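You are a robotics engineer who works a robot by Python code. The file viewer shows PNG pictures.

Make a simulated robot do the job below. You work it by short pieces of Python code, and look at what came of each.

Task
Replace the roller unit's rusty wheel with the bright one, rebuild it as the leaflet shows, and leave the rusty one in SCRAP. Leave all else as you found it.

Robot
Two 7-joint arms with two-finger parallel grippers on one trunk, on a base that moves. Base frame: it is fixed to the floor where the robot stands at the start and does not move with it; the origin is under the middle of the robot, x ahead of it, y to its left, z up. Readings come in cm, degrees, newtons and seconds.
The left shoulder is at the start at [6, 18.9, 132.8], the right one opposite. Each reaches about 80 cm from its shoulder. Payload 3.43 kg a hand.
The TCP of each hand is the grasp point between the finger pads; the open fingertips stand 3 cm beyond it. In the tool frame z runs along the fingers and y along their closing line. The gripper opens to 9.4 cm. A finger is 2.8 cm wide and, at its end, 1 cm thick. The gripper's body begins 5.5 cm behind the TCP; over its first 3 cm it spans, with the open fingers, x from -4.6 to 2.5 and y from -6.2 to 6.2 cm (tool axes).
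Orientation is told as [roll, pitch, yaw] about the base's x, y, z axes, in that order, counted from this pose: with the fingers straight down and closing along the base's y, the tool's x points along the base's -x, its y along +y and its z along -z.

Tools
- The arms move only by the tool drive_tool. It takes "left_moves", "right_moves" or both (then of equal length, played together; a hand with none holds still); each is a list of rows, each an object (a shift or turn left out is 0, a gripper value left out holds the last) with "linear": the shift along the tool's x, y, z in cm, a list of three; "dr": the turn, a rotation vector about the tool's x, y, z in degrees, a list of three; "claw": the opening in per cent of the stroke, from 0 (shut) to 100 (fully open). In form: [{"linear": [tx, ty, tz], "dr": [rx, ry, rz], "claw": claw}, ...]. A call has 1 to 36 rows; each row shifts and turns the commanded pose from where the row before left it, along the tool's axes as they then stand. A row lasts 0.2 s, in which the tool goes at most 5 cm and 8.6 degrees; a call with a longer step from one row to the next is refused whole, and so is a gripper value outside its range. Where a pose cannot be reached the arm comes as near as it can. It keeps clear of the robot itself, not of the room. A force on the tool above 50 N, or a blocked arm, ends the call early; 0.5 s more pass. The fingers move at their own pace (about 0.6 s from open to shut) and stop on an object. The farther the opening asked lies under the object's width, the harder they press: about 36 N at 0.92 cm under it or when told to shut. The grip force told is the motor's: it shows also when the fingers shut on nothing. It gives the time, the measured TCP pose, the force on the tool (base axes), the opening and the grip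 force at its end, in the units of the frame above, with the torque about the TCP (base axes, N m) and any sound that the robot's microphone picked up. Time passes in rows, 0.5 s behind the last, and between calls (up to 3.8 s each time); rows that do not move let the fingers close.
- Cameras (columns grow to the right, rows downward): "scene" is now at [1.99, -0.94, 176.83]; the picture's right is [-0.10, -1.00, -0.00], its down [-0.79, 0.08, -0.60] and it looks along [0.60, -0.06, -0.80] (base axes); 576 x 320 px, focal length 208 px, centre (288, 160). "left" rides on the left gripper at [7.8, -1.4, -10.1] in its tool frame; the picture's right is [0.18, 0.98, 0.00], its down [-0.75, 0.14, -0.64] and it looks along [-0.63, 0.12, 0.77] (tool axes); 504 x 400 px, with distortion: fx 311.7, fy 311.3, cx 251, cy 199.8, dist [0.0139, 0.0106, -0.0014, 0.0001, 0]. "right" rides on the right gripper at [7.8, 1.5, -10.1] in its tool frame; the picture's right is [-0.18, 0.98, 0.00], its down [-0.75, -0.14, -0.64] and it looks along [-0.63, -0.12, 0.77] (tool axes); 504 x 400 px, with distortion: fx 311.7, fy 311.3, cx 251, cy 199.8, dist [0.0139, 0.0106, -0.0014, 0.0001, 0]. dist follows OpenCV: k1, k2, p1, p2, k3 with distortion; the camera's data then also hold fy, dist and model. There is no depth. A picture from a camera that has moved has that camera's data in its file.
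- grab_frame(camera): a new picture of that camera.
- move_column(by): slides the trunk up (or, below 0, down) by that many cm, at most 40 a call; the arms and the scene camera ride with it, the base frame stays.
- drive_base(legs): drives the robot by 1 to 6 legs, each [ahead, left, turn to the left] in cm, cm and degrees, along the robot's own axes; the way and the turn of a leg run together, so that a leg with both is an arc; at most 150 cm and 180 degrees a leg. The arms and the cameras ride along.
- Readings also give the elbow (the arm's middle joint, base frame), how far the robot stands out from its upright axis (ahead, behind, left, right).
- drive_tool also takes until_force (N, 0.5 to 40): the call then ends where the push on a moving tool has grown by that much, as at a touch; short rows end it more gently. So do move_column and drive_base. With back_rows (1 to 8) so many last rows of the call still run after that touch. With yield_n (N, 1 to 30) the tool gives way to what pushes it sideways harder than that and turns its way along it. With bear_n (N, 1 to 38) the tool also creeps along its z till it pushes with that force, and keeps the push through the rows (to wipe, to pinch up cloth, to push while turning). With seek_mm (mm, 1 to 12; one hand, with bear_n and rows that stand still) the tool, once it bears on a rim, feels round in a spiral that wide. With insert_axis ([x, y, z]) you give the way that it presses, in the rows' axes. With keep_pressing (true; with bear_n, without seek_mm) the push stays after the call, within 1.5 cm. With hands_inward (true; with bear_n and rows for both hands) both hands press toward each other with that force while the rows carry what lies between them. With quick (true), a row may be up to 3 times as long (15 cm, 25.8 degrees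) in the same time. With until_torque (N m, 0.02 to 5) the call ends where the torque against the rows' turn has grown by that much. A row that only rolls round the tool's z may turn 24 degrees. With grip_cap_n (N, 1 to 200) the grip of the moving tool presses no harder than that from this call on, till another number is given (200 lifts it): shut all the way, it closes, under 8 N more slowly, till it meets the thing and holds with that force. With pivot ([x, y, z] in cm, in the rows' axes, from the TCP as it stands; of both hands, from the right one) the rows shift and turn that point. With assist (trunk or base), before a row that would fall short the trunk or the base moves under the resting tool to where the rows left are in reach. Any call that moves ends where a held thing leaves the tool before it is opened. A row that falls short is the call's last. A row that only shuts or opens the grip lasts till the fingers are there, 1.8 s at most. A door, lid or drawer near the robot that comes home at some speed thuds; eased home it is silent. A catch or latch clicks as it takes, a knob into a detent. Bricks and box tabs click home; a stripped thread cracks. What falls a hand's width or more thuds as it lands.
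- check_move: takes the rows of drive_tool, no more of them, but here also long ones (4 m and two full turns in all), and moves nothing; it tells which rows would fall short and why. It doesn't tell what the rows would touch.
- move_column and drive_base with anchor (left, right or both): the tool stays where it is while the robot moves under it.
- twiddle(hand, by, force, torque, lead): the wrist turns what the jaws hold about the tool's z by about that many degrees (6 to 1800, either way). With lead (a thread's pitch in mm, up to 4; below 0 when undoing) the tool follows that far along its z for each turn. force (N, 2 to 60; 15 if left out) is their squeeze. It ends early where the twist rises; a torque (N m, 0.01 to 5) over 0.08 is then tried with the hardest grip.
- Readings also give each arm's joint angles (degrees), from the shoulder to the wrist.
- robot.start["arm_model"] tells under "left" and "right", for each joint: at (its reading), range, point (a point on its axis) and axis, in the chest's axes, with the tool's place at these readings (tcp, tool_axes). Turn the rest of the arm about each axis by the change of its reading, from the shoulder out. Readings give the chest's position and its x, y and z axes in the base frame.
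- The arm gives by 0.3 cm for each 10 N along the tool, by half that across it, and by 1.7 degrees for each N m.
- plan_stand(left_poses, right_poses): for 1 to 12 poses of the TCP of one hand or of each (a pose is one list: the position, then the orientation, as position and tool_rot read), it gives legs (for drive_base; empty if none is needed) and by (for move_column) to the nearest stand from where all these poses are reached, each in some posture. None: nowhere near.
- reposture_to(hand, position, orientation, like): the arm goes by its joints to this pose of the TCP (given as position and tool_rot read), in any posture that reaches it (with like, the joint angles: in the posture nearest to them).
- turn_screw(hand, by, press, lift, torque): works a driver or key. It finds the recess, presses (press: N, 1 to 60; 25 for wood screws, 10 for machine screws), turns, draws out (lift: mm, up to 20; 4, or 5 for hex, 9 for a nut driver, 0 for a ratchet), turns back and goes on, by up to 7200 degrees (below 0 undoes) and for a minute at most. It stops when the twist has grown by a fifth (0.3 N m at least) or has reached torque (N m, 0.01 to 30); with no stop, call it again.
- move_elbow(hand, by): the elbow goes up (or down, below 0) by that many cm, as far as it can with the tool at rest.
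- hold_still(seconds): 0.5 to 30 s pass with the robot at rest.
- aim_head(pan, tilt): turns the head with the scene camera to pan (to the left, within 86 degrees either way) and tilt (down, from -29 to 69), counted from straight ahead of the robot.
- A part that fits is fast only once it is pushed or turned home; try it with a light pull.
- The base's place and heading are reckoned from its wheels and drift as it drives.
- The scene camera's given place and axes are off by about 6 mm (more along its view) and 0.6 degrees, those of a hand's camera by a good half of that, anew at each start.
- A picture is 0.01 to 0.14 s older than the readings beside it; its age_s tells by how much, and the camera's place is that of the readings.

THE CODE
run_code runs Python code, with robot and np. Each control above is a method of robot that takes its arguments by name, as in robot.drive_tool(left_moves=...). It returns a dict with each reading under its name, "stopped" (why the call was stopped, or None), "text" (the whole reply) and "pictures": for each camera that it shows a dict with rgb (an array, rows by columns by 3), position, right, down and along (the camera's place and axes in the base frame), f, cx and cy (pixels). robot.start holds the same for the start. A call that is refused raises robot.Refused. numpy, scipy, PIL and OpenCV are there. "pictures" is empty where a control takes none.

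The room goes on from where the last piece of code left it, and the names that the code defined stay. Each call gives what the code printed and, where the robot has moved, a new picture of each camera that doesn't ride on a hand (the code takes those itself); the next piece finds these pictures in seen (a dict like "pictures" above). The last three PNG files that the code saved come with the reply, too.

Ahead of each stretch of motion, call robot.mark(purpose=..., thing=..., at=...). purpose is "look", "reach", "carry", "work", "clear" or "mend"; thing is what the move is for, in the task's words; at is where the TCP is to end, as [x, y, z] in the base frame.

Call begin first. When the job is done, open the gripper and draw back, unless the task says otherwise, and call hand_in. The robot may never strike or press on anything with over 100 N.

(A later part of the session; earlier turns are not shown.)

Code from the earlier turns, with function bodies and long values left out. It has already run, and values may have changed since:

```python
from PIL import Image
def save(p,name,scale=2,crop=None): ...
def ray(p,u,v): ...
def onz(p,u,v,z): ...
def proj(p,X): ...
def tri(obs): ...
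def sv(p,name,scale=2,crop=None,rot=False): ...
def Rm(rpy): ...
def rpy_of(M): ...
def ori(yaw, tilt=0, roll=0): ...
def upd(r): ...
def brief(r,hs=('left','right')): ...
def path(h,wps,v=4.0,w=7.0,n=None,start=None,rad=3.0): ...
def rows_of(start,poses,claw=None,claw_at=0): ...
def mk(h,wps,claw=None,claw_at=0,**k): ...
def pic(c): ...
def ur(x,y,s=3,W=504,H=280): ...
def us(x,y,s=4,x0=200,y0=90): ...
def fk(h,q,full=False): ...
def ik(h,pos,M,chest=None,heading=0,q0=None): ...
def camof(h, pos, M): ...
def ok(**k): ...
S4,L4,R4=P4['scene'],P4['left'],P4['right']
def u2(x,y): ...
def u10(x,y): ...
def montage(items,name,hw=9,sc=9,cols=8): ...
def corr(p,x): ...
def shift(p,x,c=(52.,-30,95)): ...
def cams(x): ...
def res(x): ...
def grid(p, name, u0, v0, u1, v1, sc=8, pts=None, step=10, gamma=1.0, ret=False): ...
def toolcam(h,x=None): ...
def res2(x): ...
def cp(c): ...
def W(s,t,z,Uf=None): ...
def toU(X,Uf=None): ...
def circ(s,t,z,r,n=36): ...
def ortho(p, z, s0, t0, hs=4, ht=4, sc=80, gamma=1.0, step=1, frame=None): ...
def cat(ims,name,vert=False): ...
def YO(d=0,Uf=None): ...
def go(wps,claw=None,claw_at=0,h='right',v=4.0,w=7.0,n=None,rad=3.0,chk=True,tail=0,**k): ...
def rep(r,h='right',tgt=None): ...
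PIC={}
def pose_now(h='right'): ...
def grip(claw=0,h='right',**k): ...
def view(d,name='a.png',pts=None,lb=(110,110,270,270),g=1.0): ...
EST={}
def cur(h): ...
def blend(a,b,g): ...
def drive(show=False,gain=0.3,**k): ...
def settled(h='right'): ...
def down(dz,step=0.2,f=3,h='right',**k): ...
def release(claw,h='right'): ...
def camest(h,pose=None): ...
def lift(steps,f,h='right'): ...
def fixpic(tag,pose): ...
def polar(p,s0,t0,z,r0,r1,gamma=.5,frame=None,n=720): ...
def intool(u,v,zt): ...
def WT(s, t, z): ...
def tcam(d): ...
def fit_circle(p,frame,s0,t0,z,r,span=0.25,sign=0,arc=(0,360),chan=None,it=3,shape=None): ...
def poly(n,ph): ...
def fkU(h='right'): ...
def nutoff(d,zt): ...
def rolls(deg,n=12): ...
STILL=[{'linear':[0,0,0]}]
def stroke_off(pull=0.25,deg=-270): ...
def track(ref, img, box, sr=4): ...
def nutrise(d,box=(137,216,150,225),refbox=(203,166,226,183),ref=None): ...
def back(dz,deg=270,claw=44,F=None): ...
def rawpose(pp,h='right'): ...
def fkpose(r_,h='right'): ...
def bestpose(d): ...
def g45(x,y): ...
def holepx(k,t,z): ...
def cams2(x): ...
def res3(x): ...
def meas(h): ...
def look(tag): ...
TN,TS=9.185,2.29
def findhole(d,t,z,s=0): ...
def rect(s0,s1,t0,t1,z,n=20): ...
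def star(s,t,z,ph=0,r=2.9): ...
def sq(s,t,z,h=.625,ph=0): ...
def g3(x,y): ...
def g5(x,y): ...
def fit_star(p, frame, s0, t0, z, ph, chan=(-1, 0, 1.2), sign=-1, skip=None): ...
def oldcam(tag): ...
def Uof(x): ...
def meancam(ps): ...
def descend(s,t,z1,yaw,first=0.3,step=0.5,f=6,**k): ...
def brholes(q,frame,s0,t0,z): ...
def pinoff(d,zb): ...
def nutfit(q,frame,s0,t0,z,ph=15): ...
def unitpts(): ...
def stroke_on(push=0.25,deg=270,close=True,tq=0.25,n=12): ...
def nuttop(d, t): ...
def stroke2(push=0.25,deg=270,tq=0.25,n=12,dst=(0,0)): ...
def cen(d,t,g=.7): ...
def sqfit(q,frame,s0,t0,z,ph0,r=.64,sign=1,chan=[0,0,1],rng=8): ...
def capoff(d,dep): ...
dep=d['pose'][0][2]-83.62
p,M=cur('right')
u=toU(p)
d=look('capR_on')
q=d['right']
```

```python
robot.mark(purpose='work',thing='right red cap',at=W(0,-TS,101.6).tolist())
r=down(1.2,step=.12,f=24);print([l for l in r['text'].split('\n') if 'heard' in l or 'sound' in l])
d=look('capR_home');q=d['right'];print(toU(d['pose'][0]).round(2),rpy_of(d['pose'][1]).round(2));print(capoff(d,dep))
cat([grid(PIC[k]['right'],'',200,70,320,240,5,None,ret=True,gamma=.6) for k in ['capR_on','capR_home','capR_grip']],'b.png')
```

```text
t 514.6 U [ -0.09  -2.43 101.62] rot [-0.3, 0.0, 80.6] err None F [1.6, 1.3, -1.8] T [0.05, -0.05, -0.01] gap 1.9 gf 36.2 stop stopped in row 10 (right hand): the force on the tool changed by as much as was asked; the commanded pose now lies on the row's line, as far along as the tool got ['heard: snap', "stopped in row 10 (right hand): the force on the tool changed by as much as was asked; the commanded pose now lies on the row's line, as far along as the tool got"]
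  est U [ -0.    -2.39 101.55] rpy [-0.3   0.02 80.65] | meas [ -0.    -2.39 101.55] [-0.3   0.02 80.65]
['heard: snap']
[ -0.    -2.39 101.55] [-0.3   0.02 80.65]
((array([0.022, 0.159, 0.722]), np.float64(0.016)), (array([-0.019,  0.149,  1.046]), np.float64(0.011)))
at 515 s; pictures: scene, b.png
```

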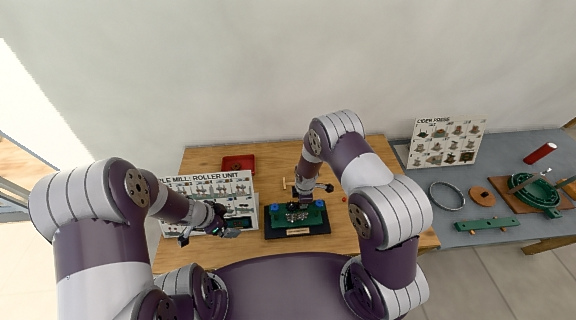

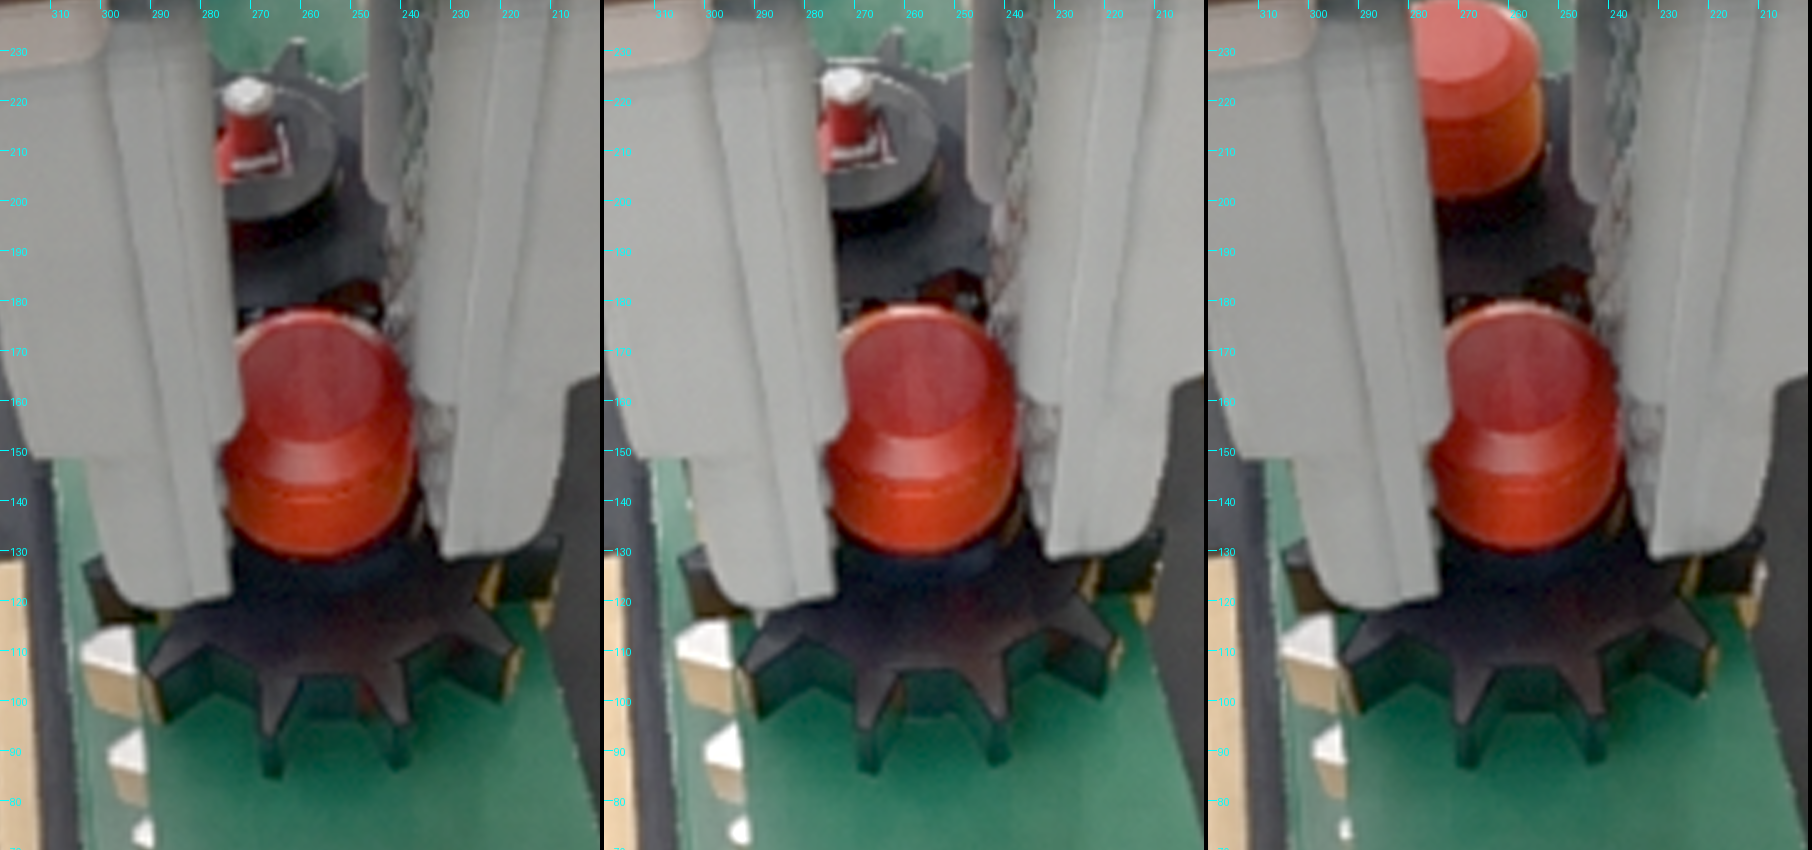

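```python
r=drive(right_moves=[{'linear':[0,0,-0.05]}]*2+STILL*3);rep(r);print(r.get('right_mean force'))
d=look('capR_pull');print(toU(d['pose'][0]).round(2))
```

```text
t 515.6 U [ -0.09  -2.43 101.62] rot [-0.3, 0.0, 80.6] err None F [2.7, 1.0, -4.2] T [0.04, -0.05, 0.0] gap 1.9 gf 35.6 stop None []
[2.91, 1.04, -4.4]
[ -0.08  -2.37 101.6 ]
at 516 s; pictures: scene
```

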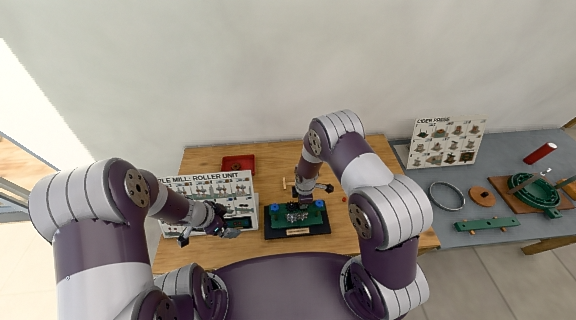

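```python
robot.mark(purpose='clear',thing='right red cap',at=W(0,-TS,104.5).tolist())
release(42)
EST['right']=meas('right')
d=look('capR_rel2')
robot.mark(purpose='reach',thing='left red cap',at=W(8.15,-25.0,85.4).tolist())
p,M=cur('right');u=toU(p)
go([(W(u[0],u[1],105.0),YO(0)),(W(6.2,-19.5,103.6),YO(0)),(W(8.15,-25.0,96),YO(0)),(W(8.15,-25.0,88.0),YO(0))],v=4.0,rad=2.0)
d=look('capL_pick');print(toU(d['pose'][0]).round(2),rpy_of(d['pose'][1]).round(2));q=d['right']
x,_=fit_circle(q,W,8.15,-25.0,83.62,.68,span=.2,sign=-1,chan=[0,0,1],it=4);print(x,_)
print('bottom',fit_circle(q,W,x[0],x[1],82.1,.98,span=.2,sign=1,chan=[-.3,1,0],arc=(200,340),it=4))
a=grid(d['left'],'',110,110,270,270,5,None,ret=True,gamma=.7);b=ortho(d['right'],83.62,8.15,-25.0,2.5,2.5,160,gamma=.8,step=.5);cat([a,b],'a.png')
```

```text
t 517.0 U [ -0.07  -2.4  101.57] rot [-0.2, 0.1, 80.6] err None F [-0.7, -0.3, -0.4] T [0.02, -0.02, -0.01] gap 4.0 gf 0.1 stop None []
t 519.9 U [  8.02 -24.97  88.14] rot [0.4, -0.1, 80.9] err [-0.13  0.03  0.14] F [-0.2, 0.1, -0.3] T [0.03, -0.03, 0.02] gap 4.0 gf 0.0 stop None []
[  8.06 -25.01  88.16] [ 0.37 -0.07 81.  ]
[  7.964 -25.054   0.663] 0.009
bottom (array([  7.976, -25.059,   0.988]), np.float64(0.008))
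at 520 s; pictures: scene, a.png
```

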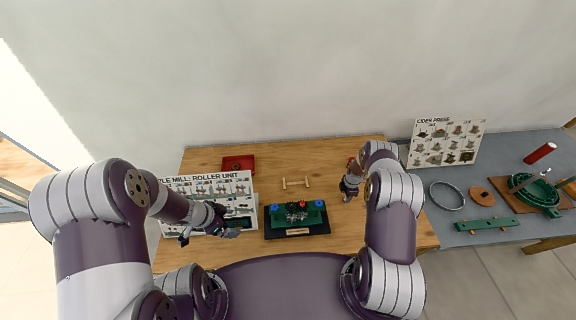

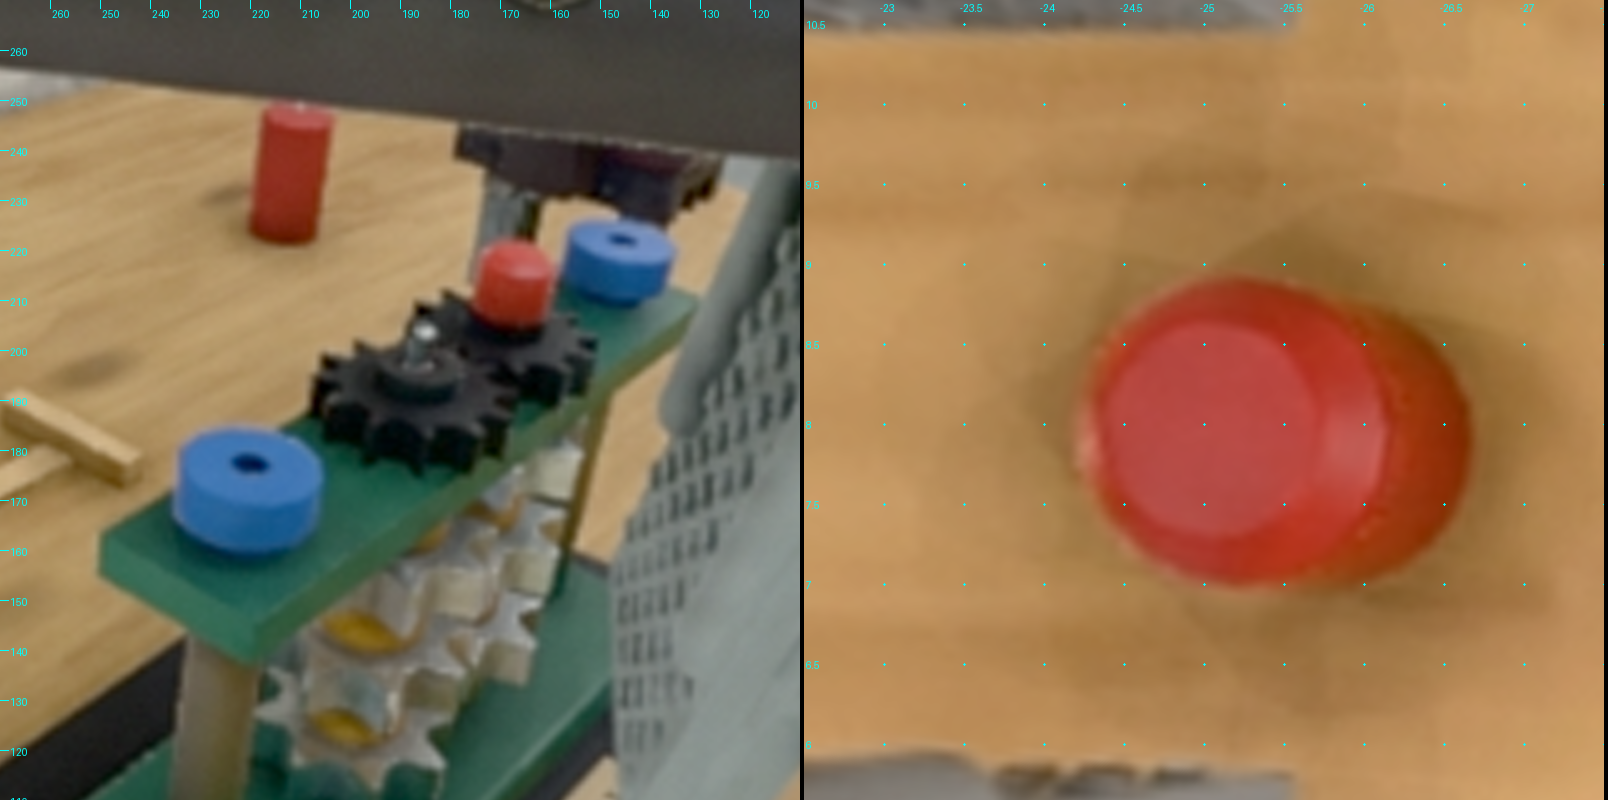

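```python
EST['right']=blend(cur('right'),d['pose'],.8)
descend(7.99,-25.05,85.4,YO(0),first=.6,step=.5,f=6)
grip(0)
d=look('capL_g2');print(toU(d['pose'][0]).round(2),rpy_of(d['pose'][1]).round(2))
dep=d['pose'][0][2]-83.62;co=capoff(d,dep);print(dep,co)
assert 1.8<d['r']['right_finger_gap']<2.0 and abs(co[0][1])<.35
ot=co[0][1]-0.02
robot.mark(purpose='carry',thing='left red cap',at=W(0,TS-ot,101.6).tolist())
p,M=cur('right');u=toU(p)
go([(W(u[0],u[1],96),YO(0)),(W(6,-17.5,105.0),YO(0)),(W(0.0,TS-ot-0.06,105.0),YO(0)),(W(0.0,TS-ot-0.04,103.4),YO(0))],v=4.0,rad=2.0)
d=look('capL_over');print(toU(d['pose'][0]).round(2),rpy_of(d['pose'][1]).round(2));print(capoff(d,dep));q=d['right']
print('nutL',fit_circle(q,W,0,TN,98.37,.42,span=.3,sign=1,chan=[0,0,1],it=4),'capR',fit_circle(q,W,0,-TS,99.84,.68,span=.2,sign=-1,chan=[0,0,1],it=4))
view(d,'a.png',unitpts(),g=.7)
```

```text
t 521.6 U [  8.09 -24.99  85.41] rot [-0.1, 0.0, 80.4] err [0.1  0.06 0.01] F [-0.4, 0.2, -0.4] T [0.0, -0.02, -0.01] gap 4.0 gf 0.0 stop None []
  est U [  8.02 -25.04  85.39] rpy [-0.05  0.01 80.74] | meas [  8.08 -25.01  85.36] [-0.16  0.02 80.55]
t 522.1 U [  8.09 -25.01  85.4 ] rot [0.0, 0.0, 80.4] err None F [0.0, 0.2, 0.6] T [0.02, -0.02, 0.0] gap 1.9 gf 35.9 stop None []
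[  8.08 -25.06  85.37] [-0.08  0.01 80.55]
1.7454520905693727 ((array([-0.002,  0.071,  0.707]), np.float64(0.011)), (array([-0.03 ,  0.024,  0.979]), np.float64(0.01)))
t 525.3 U [ -0.08   2.08 103.39] rot [0.0, 0.0, 81.0] err [-0.08 -0.18 -0.01] F [-0.6, 0.6, -0.5] T [0.0, -0.02, -0.02] gap 1.9 gf 35.8 stop None []
[ -0.06   2.15 103.35] [-0.01  0.06 81.01]
((array([0.009, 0.073, 0.711]), np.float64(0.011)), (array([-0.02 ,  0.058,  1.022]), np.float64(0.011)))
nutL (array([-0.03 ,  9.245,  0.394]), np.float64(0.01)) capR (array([-0.077, -2.221,  0.669]), np.float64(0.007))
at 525 s; pictures: scene, a.png
```

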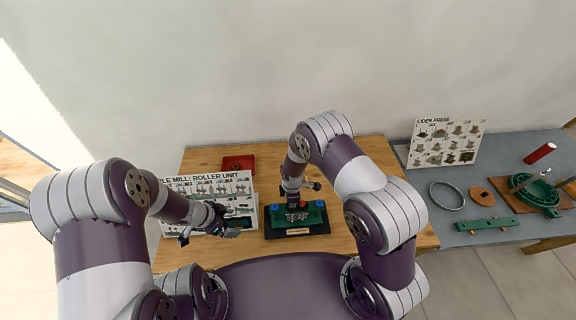

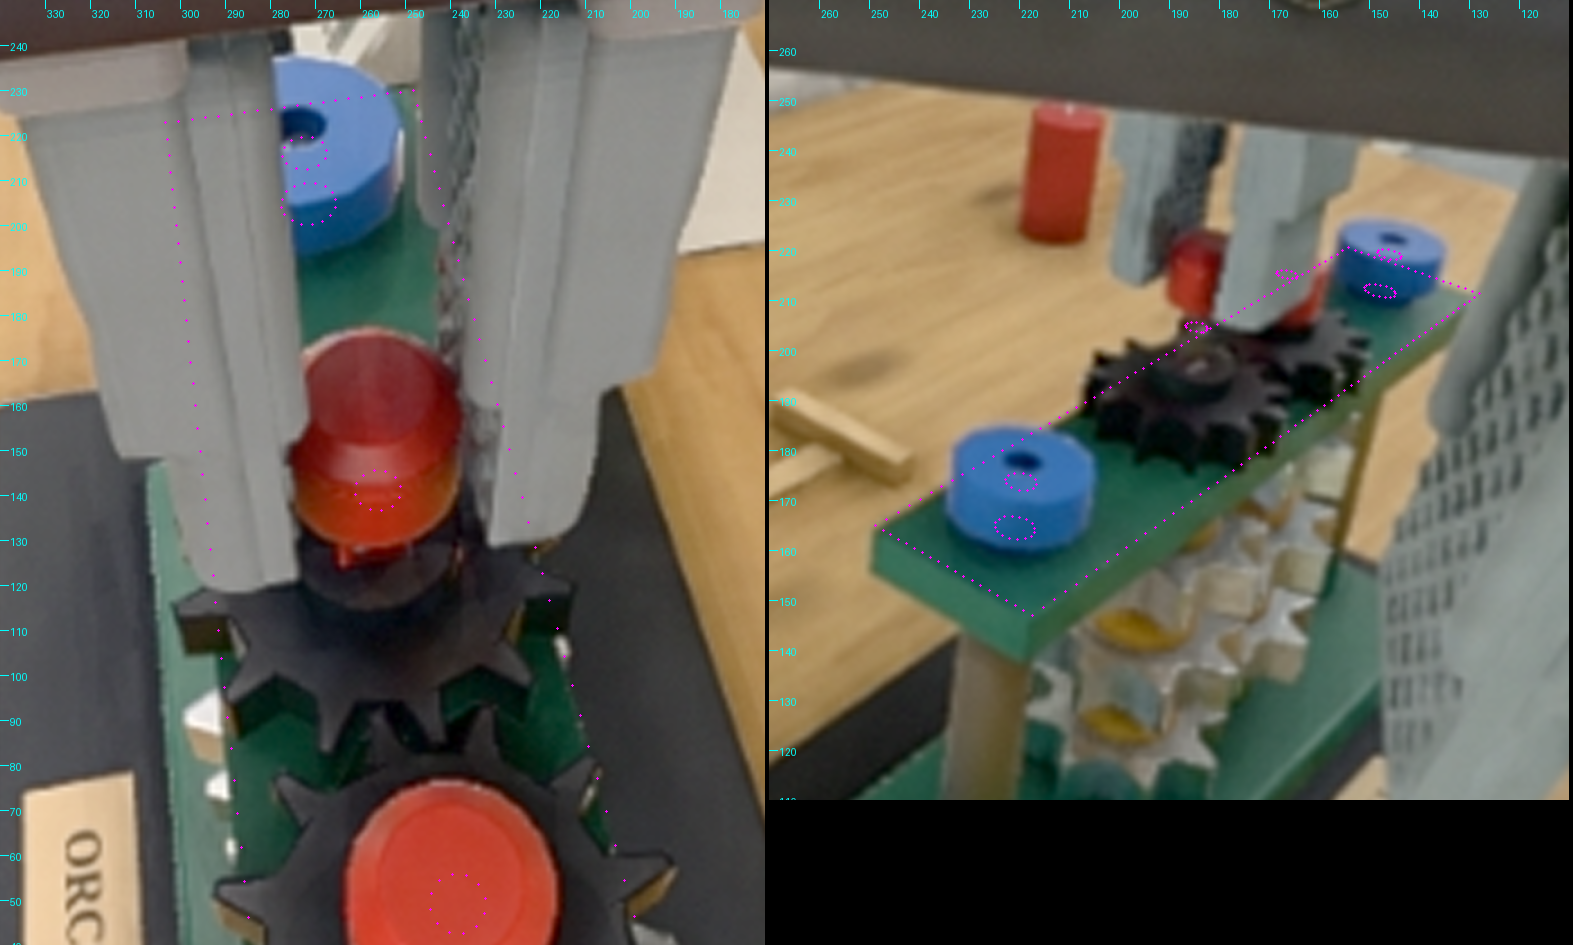

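```python
EST['right']=d['pose']
descend(-0.05,2.26,101.6,YO(0),first=.22,step=.15,f=4)
d=look('capL_on');q=d['right'];print(toU(d['pose'][0]).round(2),rpy_of(d['pose'][1]).round(2));print(capoff(d,dep))
print('capR',fit_circle(q,W,0,-TS,99.84,.68,span=.2,sign=-1,chan=[0,0,1],it=4))
view(d,'a.png',unitpts(),g=.7)
```

```text
t 527.1 U [ -0.07   2.35 102.75] rot [0.1, 0.1, 81.0] err [-0.02  0.09  1.15] F [0.2, 0.4, 0.7] T [-0.02, -0.04, -0.01] gap 1.9 gf 36.0 stop stopped in row 6 (right hand): the force on the tool changed by as much as was asked; the commanded pose now lies on the row's line, as far along as the tool got ["stopped in row 6 (right hand): the force on the tool changed by as much as was asked; the commanded pose now lies on the row's line, as far along as the tool got"]
  est U [ -0.13   2.42 102.67] rpy [ 0.08  0.14 81.03] | meas [ -0.13   2.42 102.67] [ 0.08  0.14 81.03]
[ -0.13   2.42 102.67] [ 0.08  0.14 81.03]
((array([0.004, 0.071, 0.71 ]), np.float64(0.008)), (array([-0.034, -0.089,  0.914]), np.float64(0.013)))
capR (array([-0.031, -2.189,  0.674]), np.float64(0.007))
at 527 s; pictures: scene, a.png
```

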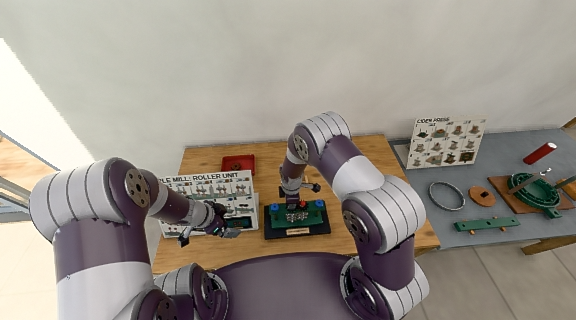

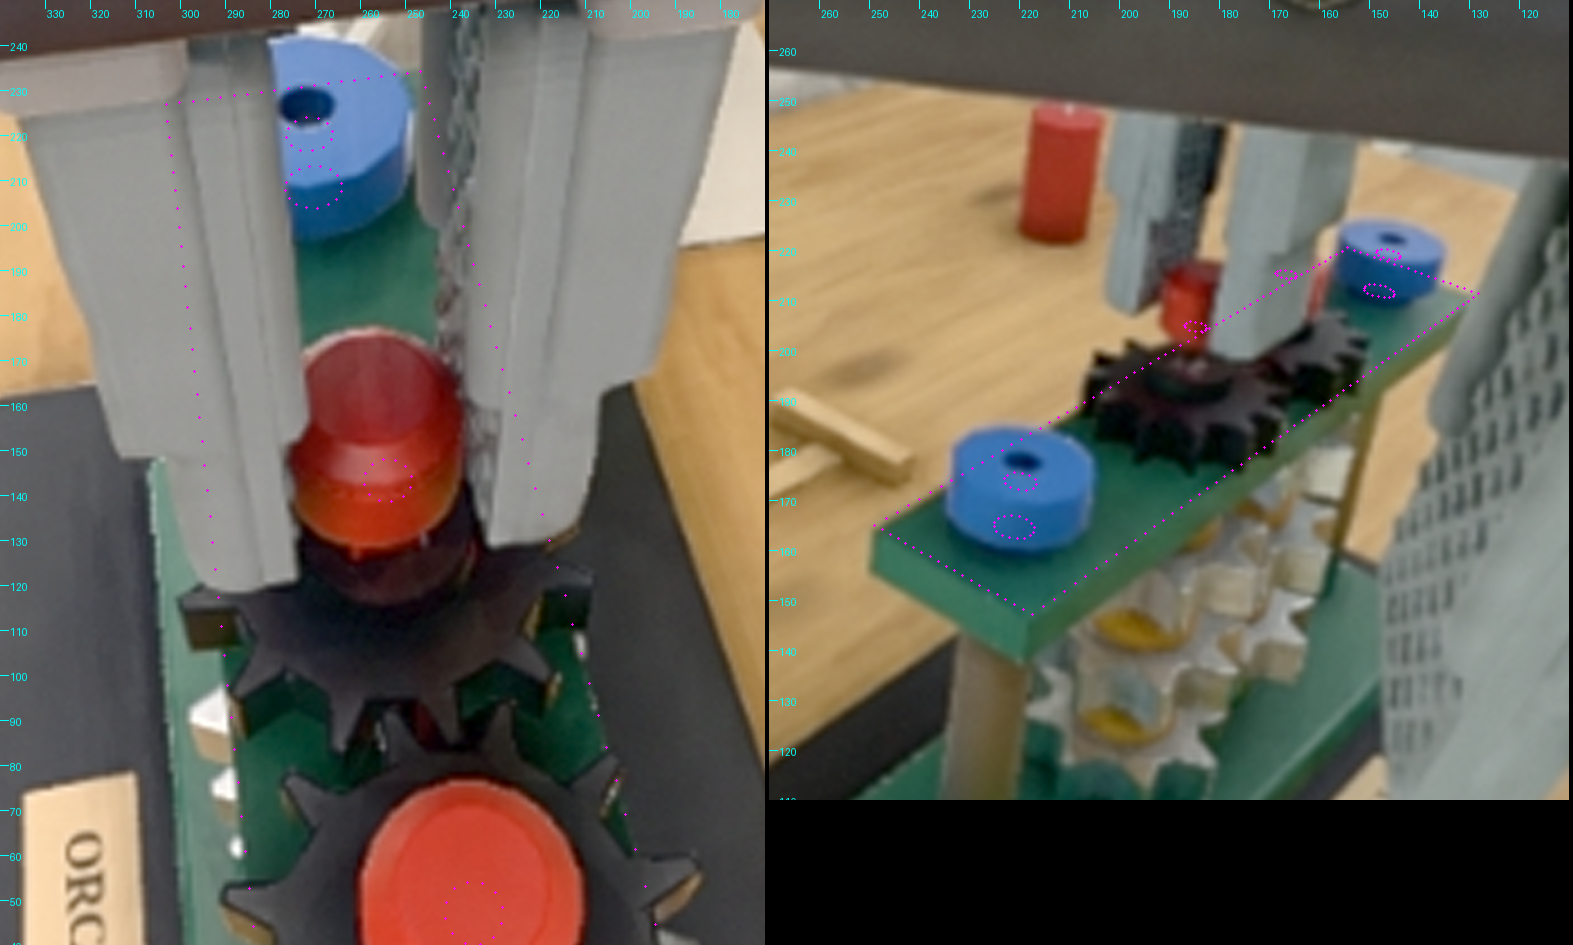

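```python
q=d['right']
print('hubL',fit_circle(q,W,0,TS,98.25,1.05,span=.2,it=4,arc=(215,325),chan=[1,0,0]),'nutL',fit_circle(q,W,0,TN,98.37,.42,span=.3,sign=1,chan=[0,0,1],it=4))
p,M=cur('right');u=toU(p)
poses=[(W(u[0]+0.04,u[1]-0.04,u[2]),YO(0)),(W(u[0]+0.06,u[1]-0.06,u[2]-0.03),YO(0)),(W(u[0]+0.06,u[1]-0.06,u[2]-0.08),YO(0))]+[(W(u[0]+0.06,u[1]-0.06,z),YO(0)) for z in np.arange(102.45,101.6,-.16)]
r=drive(right_moves=rows_of((p,M),poses),until_force=6);rep(r);settled()
d=look('capL_on2');q=d['right'];print(toU(d['pose'][0]).round(2),rpy_of(d['pose'][1]).round(2));print(capoff(d,dep))
print('capR',fit_circle(q,W,0,-TS,99.84,.68,span=.2,sign=-1,chan=[0,0,1],it=4))
view(d,'a.png',unitpts(),g=.7)
```

```text
hubL (array([-0.029,  2.405,  1.107]), np.float64(0.012)) nutL (array([-0.013,  9.237,  0.416]), np.float64(0.008))
t 529.1 U [  0.05   2.32 101.72] rot [0.0, -0.4, 80.6] err None F [0.7, -2.7, 3.2] T [-0.08, -0.05, 0.0] gap 1.9 gf 36.2 stop None []
  est U [ -0.06   2.35 101.68] rpy [-0.01 -0.09 80.75] | meas [ -0.05   2.34 101.75] [-0.04 -0.31 80.58]
[ -0.05   2.34 101.75] [-0.04 -0.31 80.58]
((array([0.009, 0.072, 0.707]), np.float64(0.01)), (array([-0.018,  0.067,  1.037]), np.float64(0.013)))
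capR (array([-0.045, -2.23 ,  0.672]), np.float64(0.006))
at 529 s; pictures: scene, a.png
```

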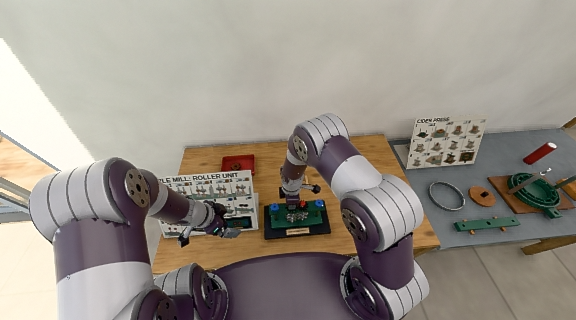

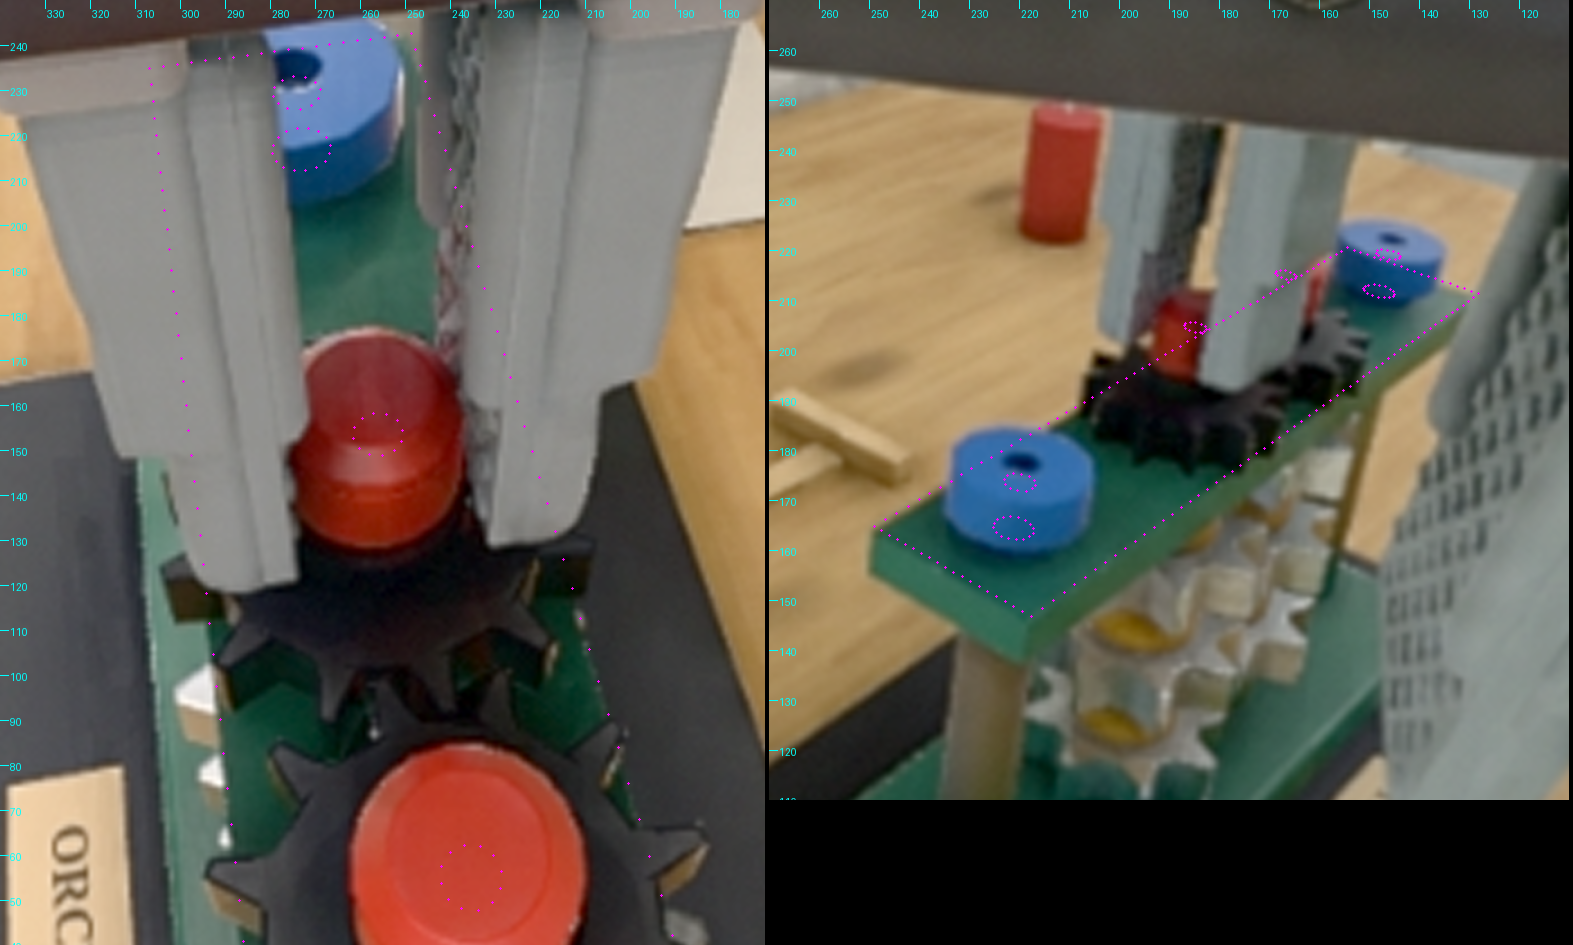

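```python
robot.mark(purpose='work',thing='left red cap',at=W(0,TS,101.6).tolist())
r=down(1.2,step=.12,f=23);snap=[l for l in r['text'].split('\n') if 'heard' in l];print(snap)
d=look('capL_home');print(toU(d['pose'][0]).round(2),capoff(d,dep))
if snap:
    r=drive(right_moves=[{'linear':[0,0,-0.05]}]*2+STILL*3);rep(r);print(r.get('right_mean force'))
    d=look('capL_pull');print(toU(d['pose'][0]).round(2))
cat([grid(PIC[k]['right'],'',200,50,320,240,5,None,ret=True,gamma=.6) for k in ['capL_on2','capL_home','capL_grip']],'b.png')
```

```text
t 531.6 U [ -0.08   2.35 101.57] rot [0.0, -0.5, 80.6] err None F [-1.7, -1.4, -0.1] T [-0.02, -0.08, -0.03] gap 1.9 gf 35.9 stop stopped in row 10 (right hand): the force on the tool changed by as much as was asked; the commanded pose now lies on the row's line, as far along as the tool got ['heard: snap', "stopped in row 10 (right hand): the force on the tool changed by as much as was asked; the commanded pose now lies on the row's line, as far along as the tool got"]
  est U [ -0.05   2.26 101.61] rpy [-0.03 -0.42 80.6 ] | meas [ -0.05   2.26 101.61] [-0.03 -0.42 80.6 ]
['heard: snap']
[ -0.05   2.26 101.61] ((array([-0.   ,  0.11 ,  0.706]), np.float64(0.01)), (array([-0.018,  0.079,  1.037]), np.float64(0.01)))
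t 532.6 U [ -0.09   2.35 101.57] rot [-0.1, -0.5, 80.6] err None F [0.9, -2.6, -0.7] T [-0.05, -0.1, 0.02] gap 1.9 gf 36.1 stop None []
[1.61, -2.54, -1.62]
[ -0.02   2.3  101.6 ]
at 533 s; pictures: scene, b.png
```

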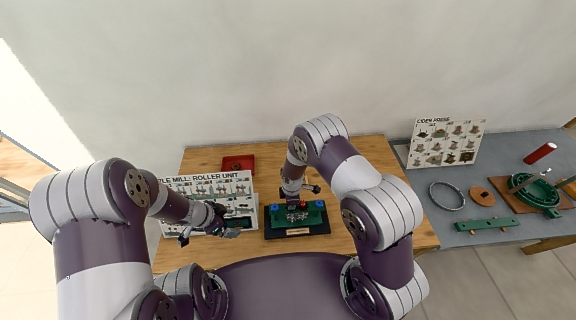

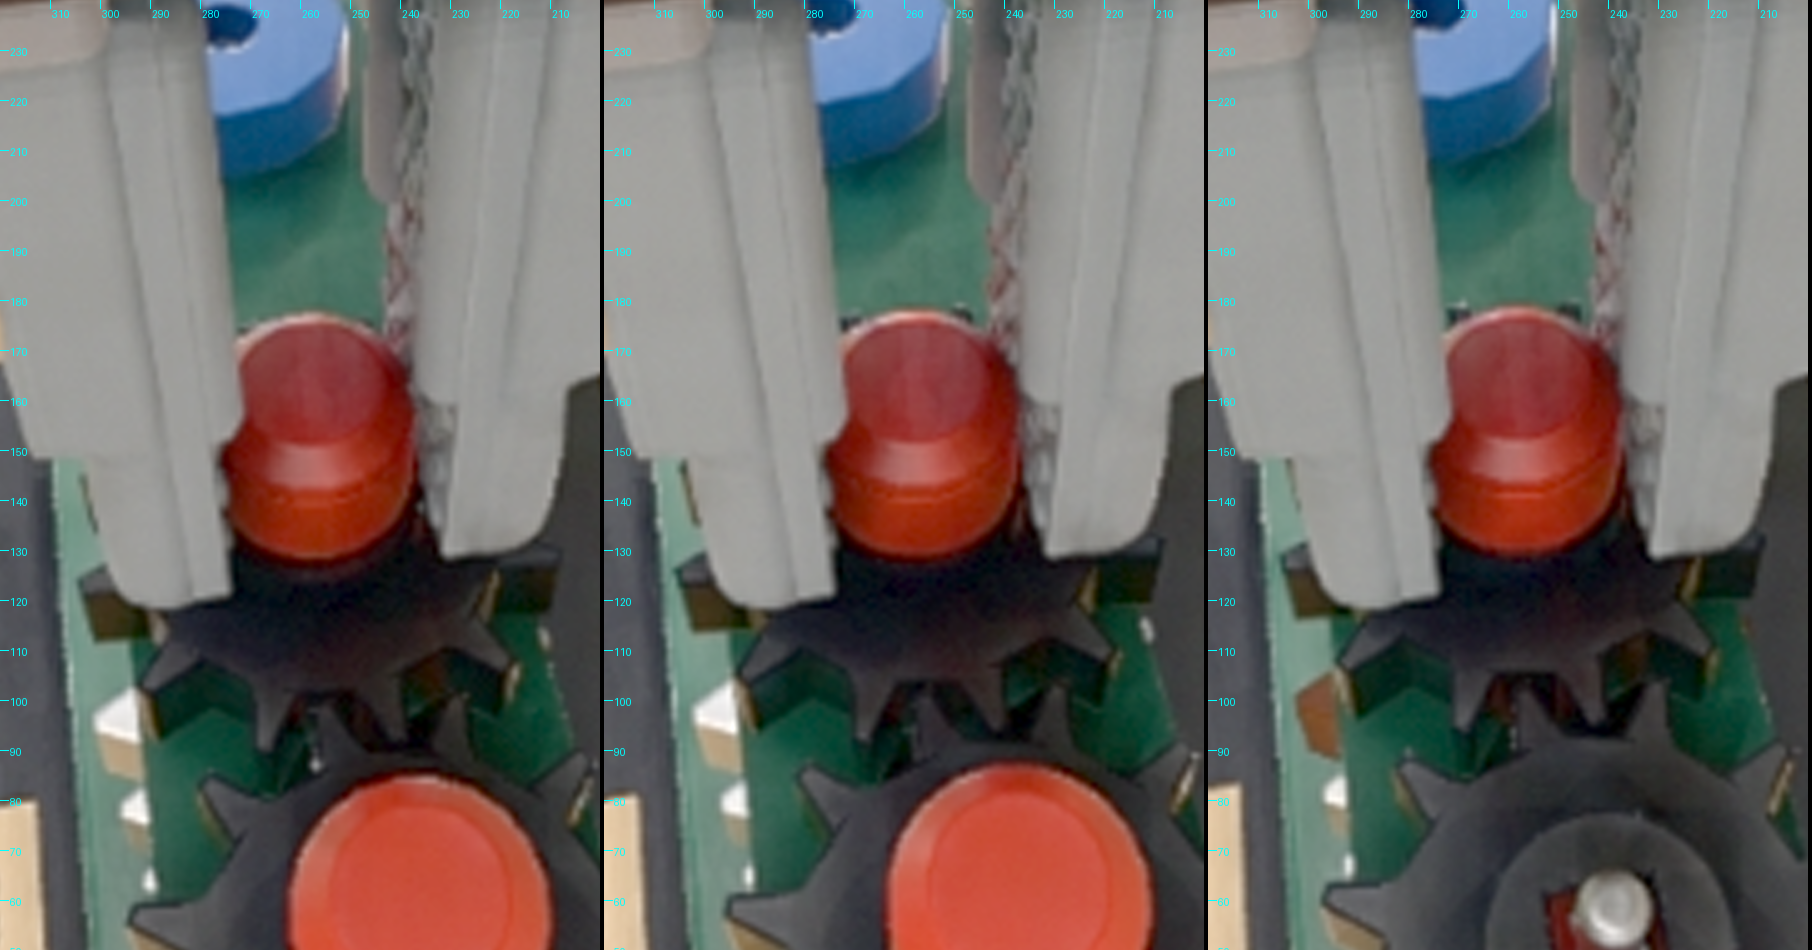

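```python
r=drive(right_moves=[{'linear':[0,0,-0.04]}]*2+STILL*3);rep(r);print(r.get('right_mean force'))
d=look('capL_pull');print(toU(d['pose'][0]).round(2))
for k in ['L4','R4']:
    v=globals().get(k)
    if v is not None: print(k,type(v),np.round(v['position'],1),toU(np.array(v['position'])).round(1),np.round(v['along'],2))
print(robot.start['right_position'],robot.start['right_tool_rot'],robot.start['left_position'],robot.start['left_tool_rot'])
print(toU(np.array(r['left_position'])))
```

```text
t 533.7 U [ -0.09   2.35 101.57] rot [-0.1, -0.5, 80.6] err None F [2.5, -2.6, -3.4] T [-0.07, -0.09, 0.03] gap 1.9 gf 36.0 stop None []
[1.74, -2.18, -4.04]
[ -0.03   2.29 101.58]
L4 <class 'dict'> [ 43.8   6.3 116.3] [-15.4  34.1 116.3] [ 0.45 -0.76 -0.47]
R4 <class 'dict'> [ 48.7 -43.7 121.4] [ -2.5 -14.5 121.4] [ 0.22  0.6  -0.77]
[27.74, -30.75, 112.48] [0.1, 0.1, 0.1] [41.32, -2.31, 112.28] [0.1, 0.1, 0.0]
[ -8.87337244  25.39535427 109.79      ]
at 534 s; pictures: scene
```

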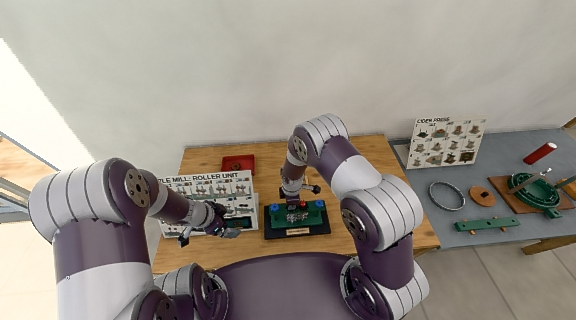

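```python
robot.mark(purpose='clear',thing='roller unit',at=W(-5,-15,114).tolist())
release(42)
EST['right']=meas('right')
p,M=cur('right');u=toU(p)
go([(W(u[0],u[1],107.5),YO(0)),(W(-5,-15,114),YO(-12))],claw=100,claw_at=2,v=4.0,rad=3.0)
d=look('final')
def up(p,sc=2): return Image.fromarray(np.asarray(p['rgb']).astype(np.uint8)).rotate(180).resize((504*sc,400*sc),Image.BICUBIC)
cat([up(d['right']),up(R4)],'a.png')
cat([grid(d['left'],'',100,60,280,260,4.5,None,ret=True,gamma=.75),grid(L4,'',100,60,280,260,4.5,None,ret=True,gamma=.75)],'b.png')
s=robot.grab_frame(camera='scene')['pictures']['scene']
Image.fromarray(np.asarray(s['rgb']).astype(np.uint8)).crop((140,110,450,270)).resize((1550,800),Image.BICUBIC).save('c.png')
```

```text
t 535.1 U [  0.08   2.34 101.68] rot [-0.1, -0.4, 80.6] err None F [0.0, 0.4, 0.5] T [-0.03, 0.03, 0.02] gap 3.98 gf 0.1 stop None []
t 537.5 U [ -5.19 -14.81 114.51] rot [-0.2, 0.2, 69.0] err [-0.19  0.19  0.51] F [0.0, 0.1, 0.1] T [-0.02, -0.02, 0.01] gap 9.36 gf 0.0 stop None []
at 537 s; pictures: scene, b.png, c.png
```

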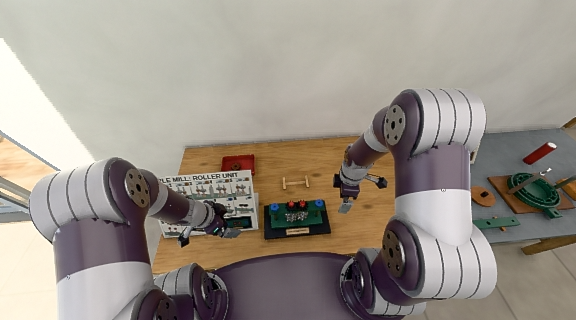

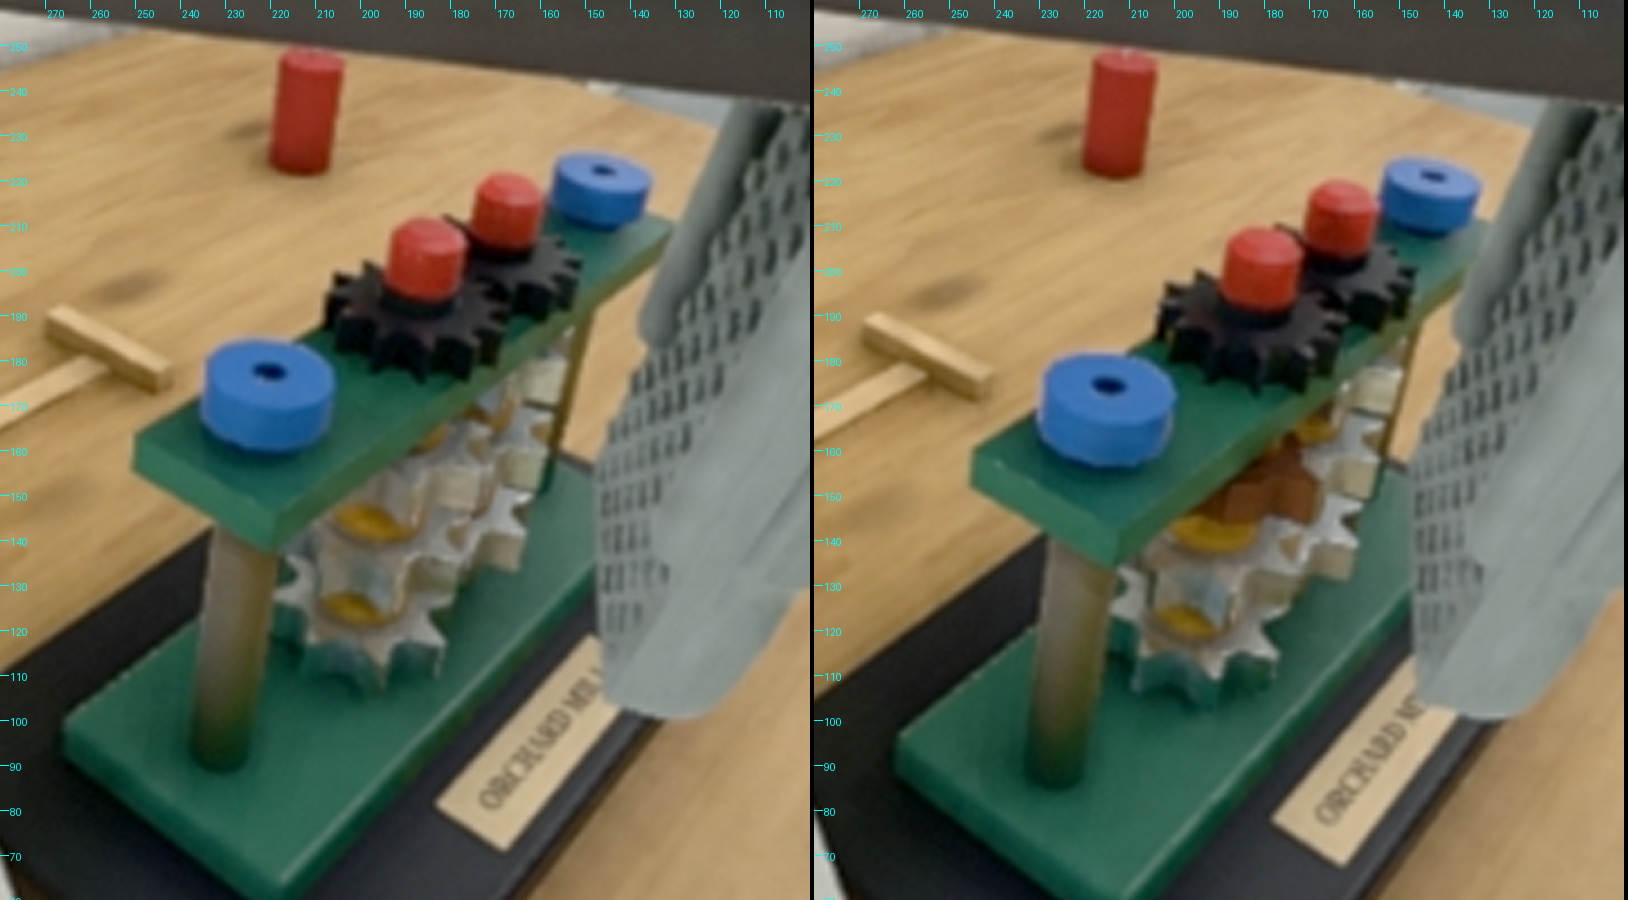

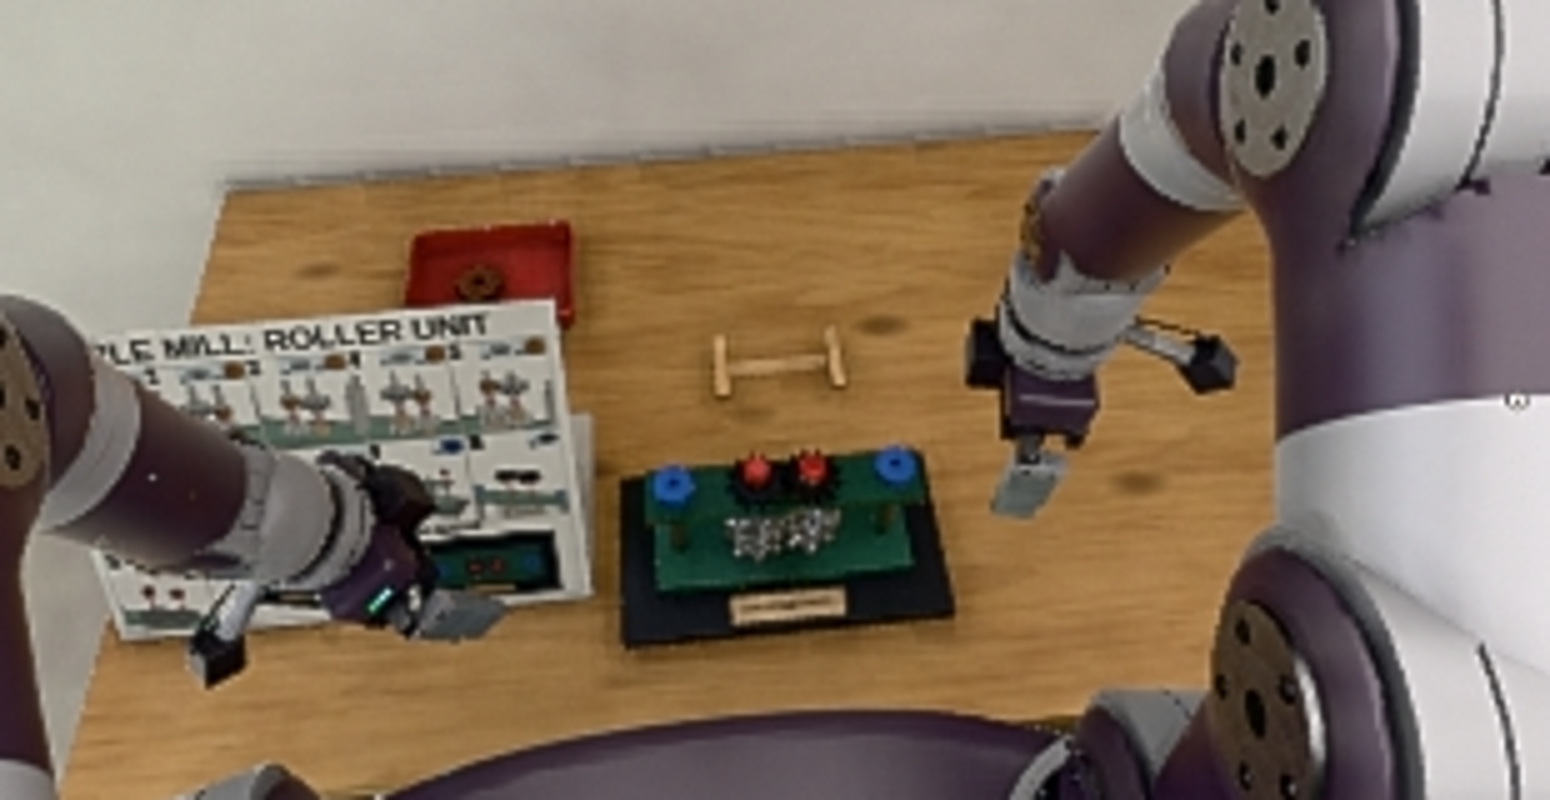

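```python
d=look('final');q=d['right']
cat([up(q,1).resize((756,600),Image.BICUBIC),up(R4,1).resize((756,600),Image.BICUBIC)],'e.png')
for t in (TS,-TS): print('cap',fit_circle(q,W,0,t,99.84,.68,span=.25,sign=0,chan=[0,0,1],it=4))
for t in (TN,-TN): print('nut',fit_circle(q,W,0,t,98.37,.42,span=.3,sign=1,chan=[0,0,1],it=4))
r=d['r'];print(r['left_finger_gap'],r['right_finger_gap'],r['left_ft_force'],r['right_ft_force'])
s0=robot.start['pictures']['scene']
Image.fromarray(np.asarray(s0['rgb']).astype(np.uint8)).resize((1152,640),Image.BICUBIC).save('f.png')
```

```text
cap (array([-0.025,  2.577,  0.728]), np.float64(0.024))
cap (array([-0.11 , -2.049,  0.762]), np.float64(0.018))
nut (array([0.063, 9.218, 0.443]), np.float64(0.013))
nut (array([-0.137, -9.158,  0.437]), np.float64(0.011))
9.42 9.36 [-0.2, 0.1, 0.4] [0.0, 0.1, 0.1]
at 537 s; pictures: e.png, f.png
```

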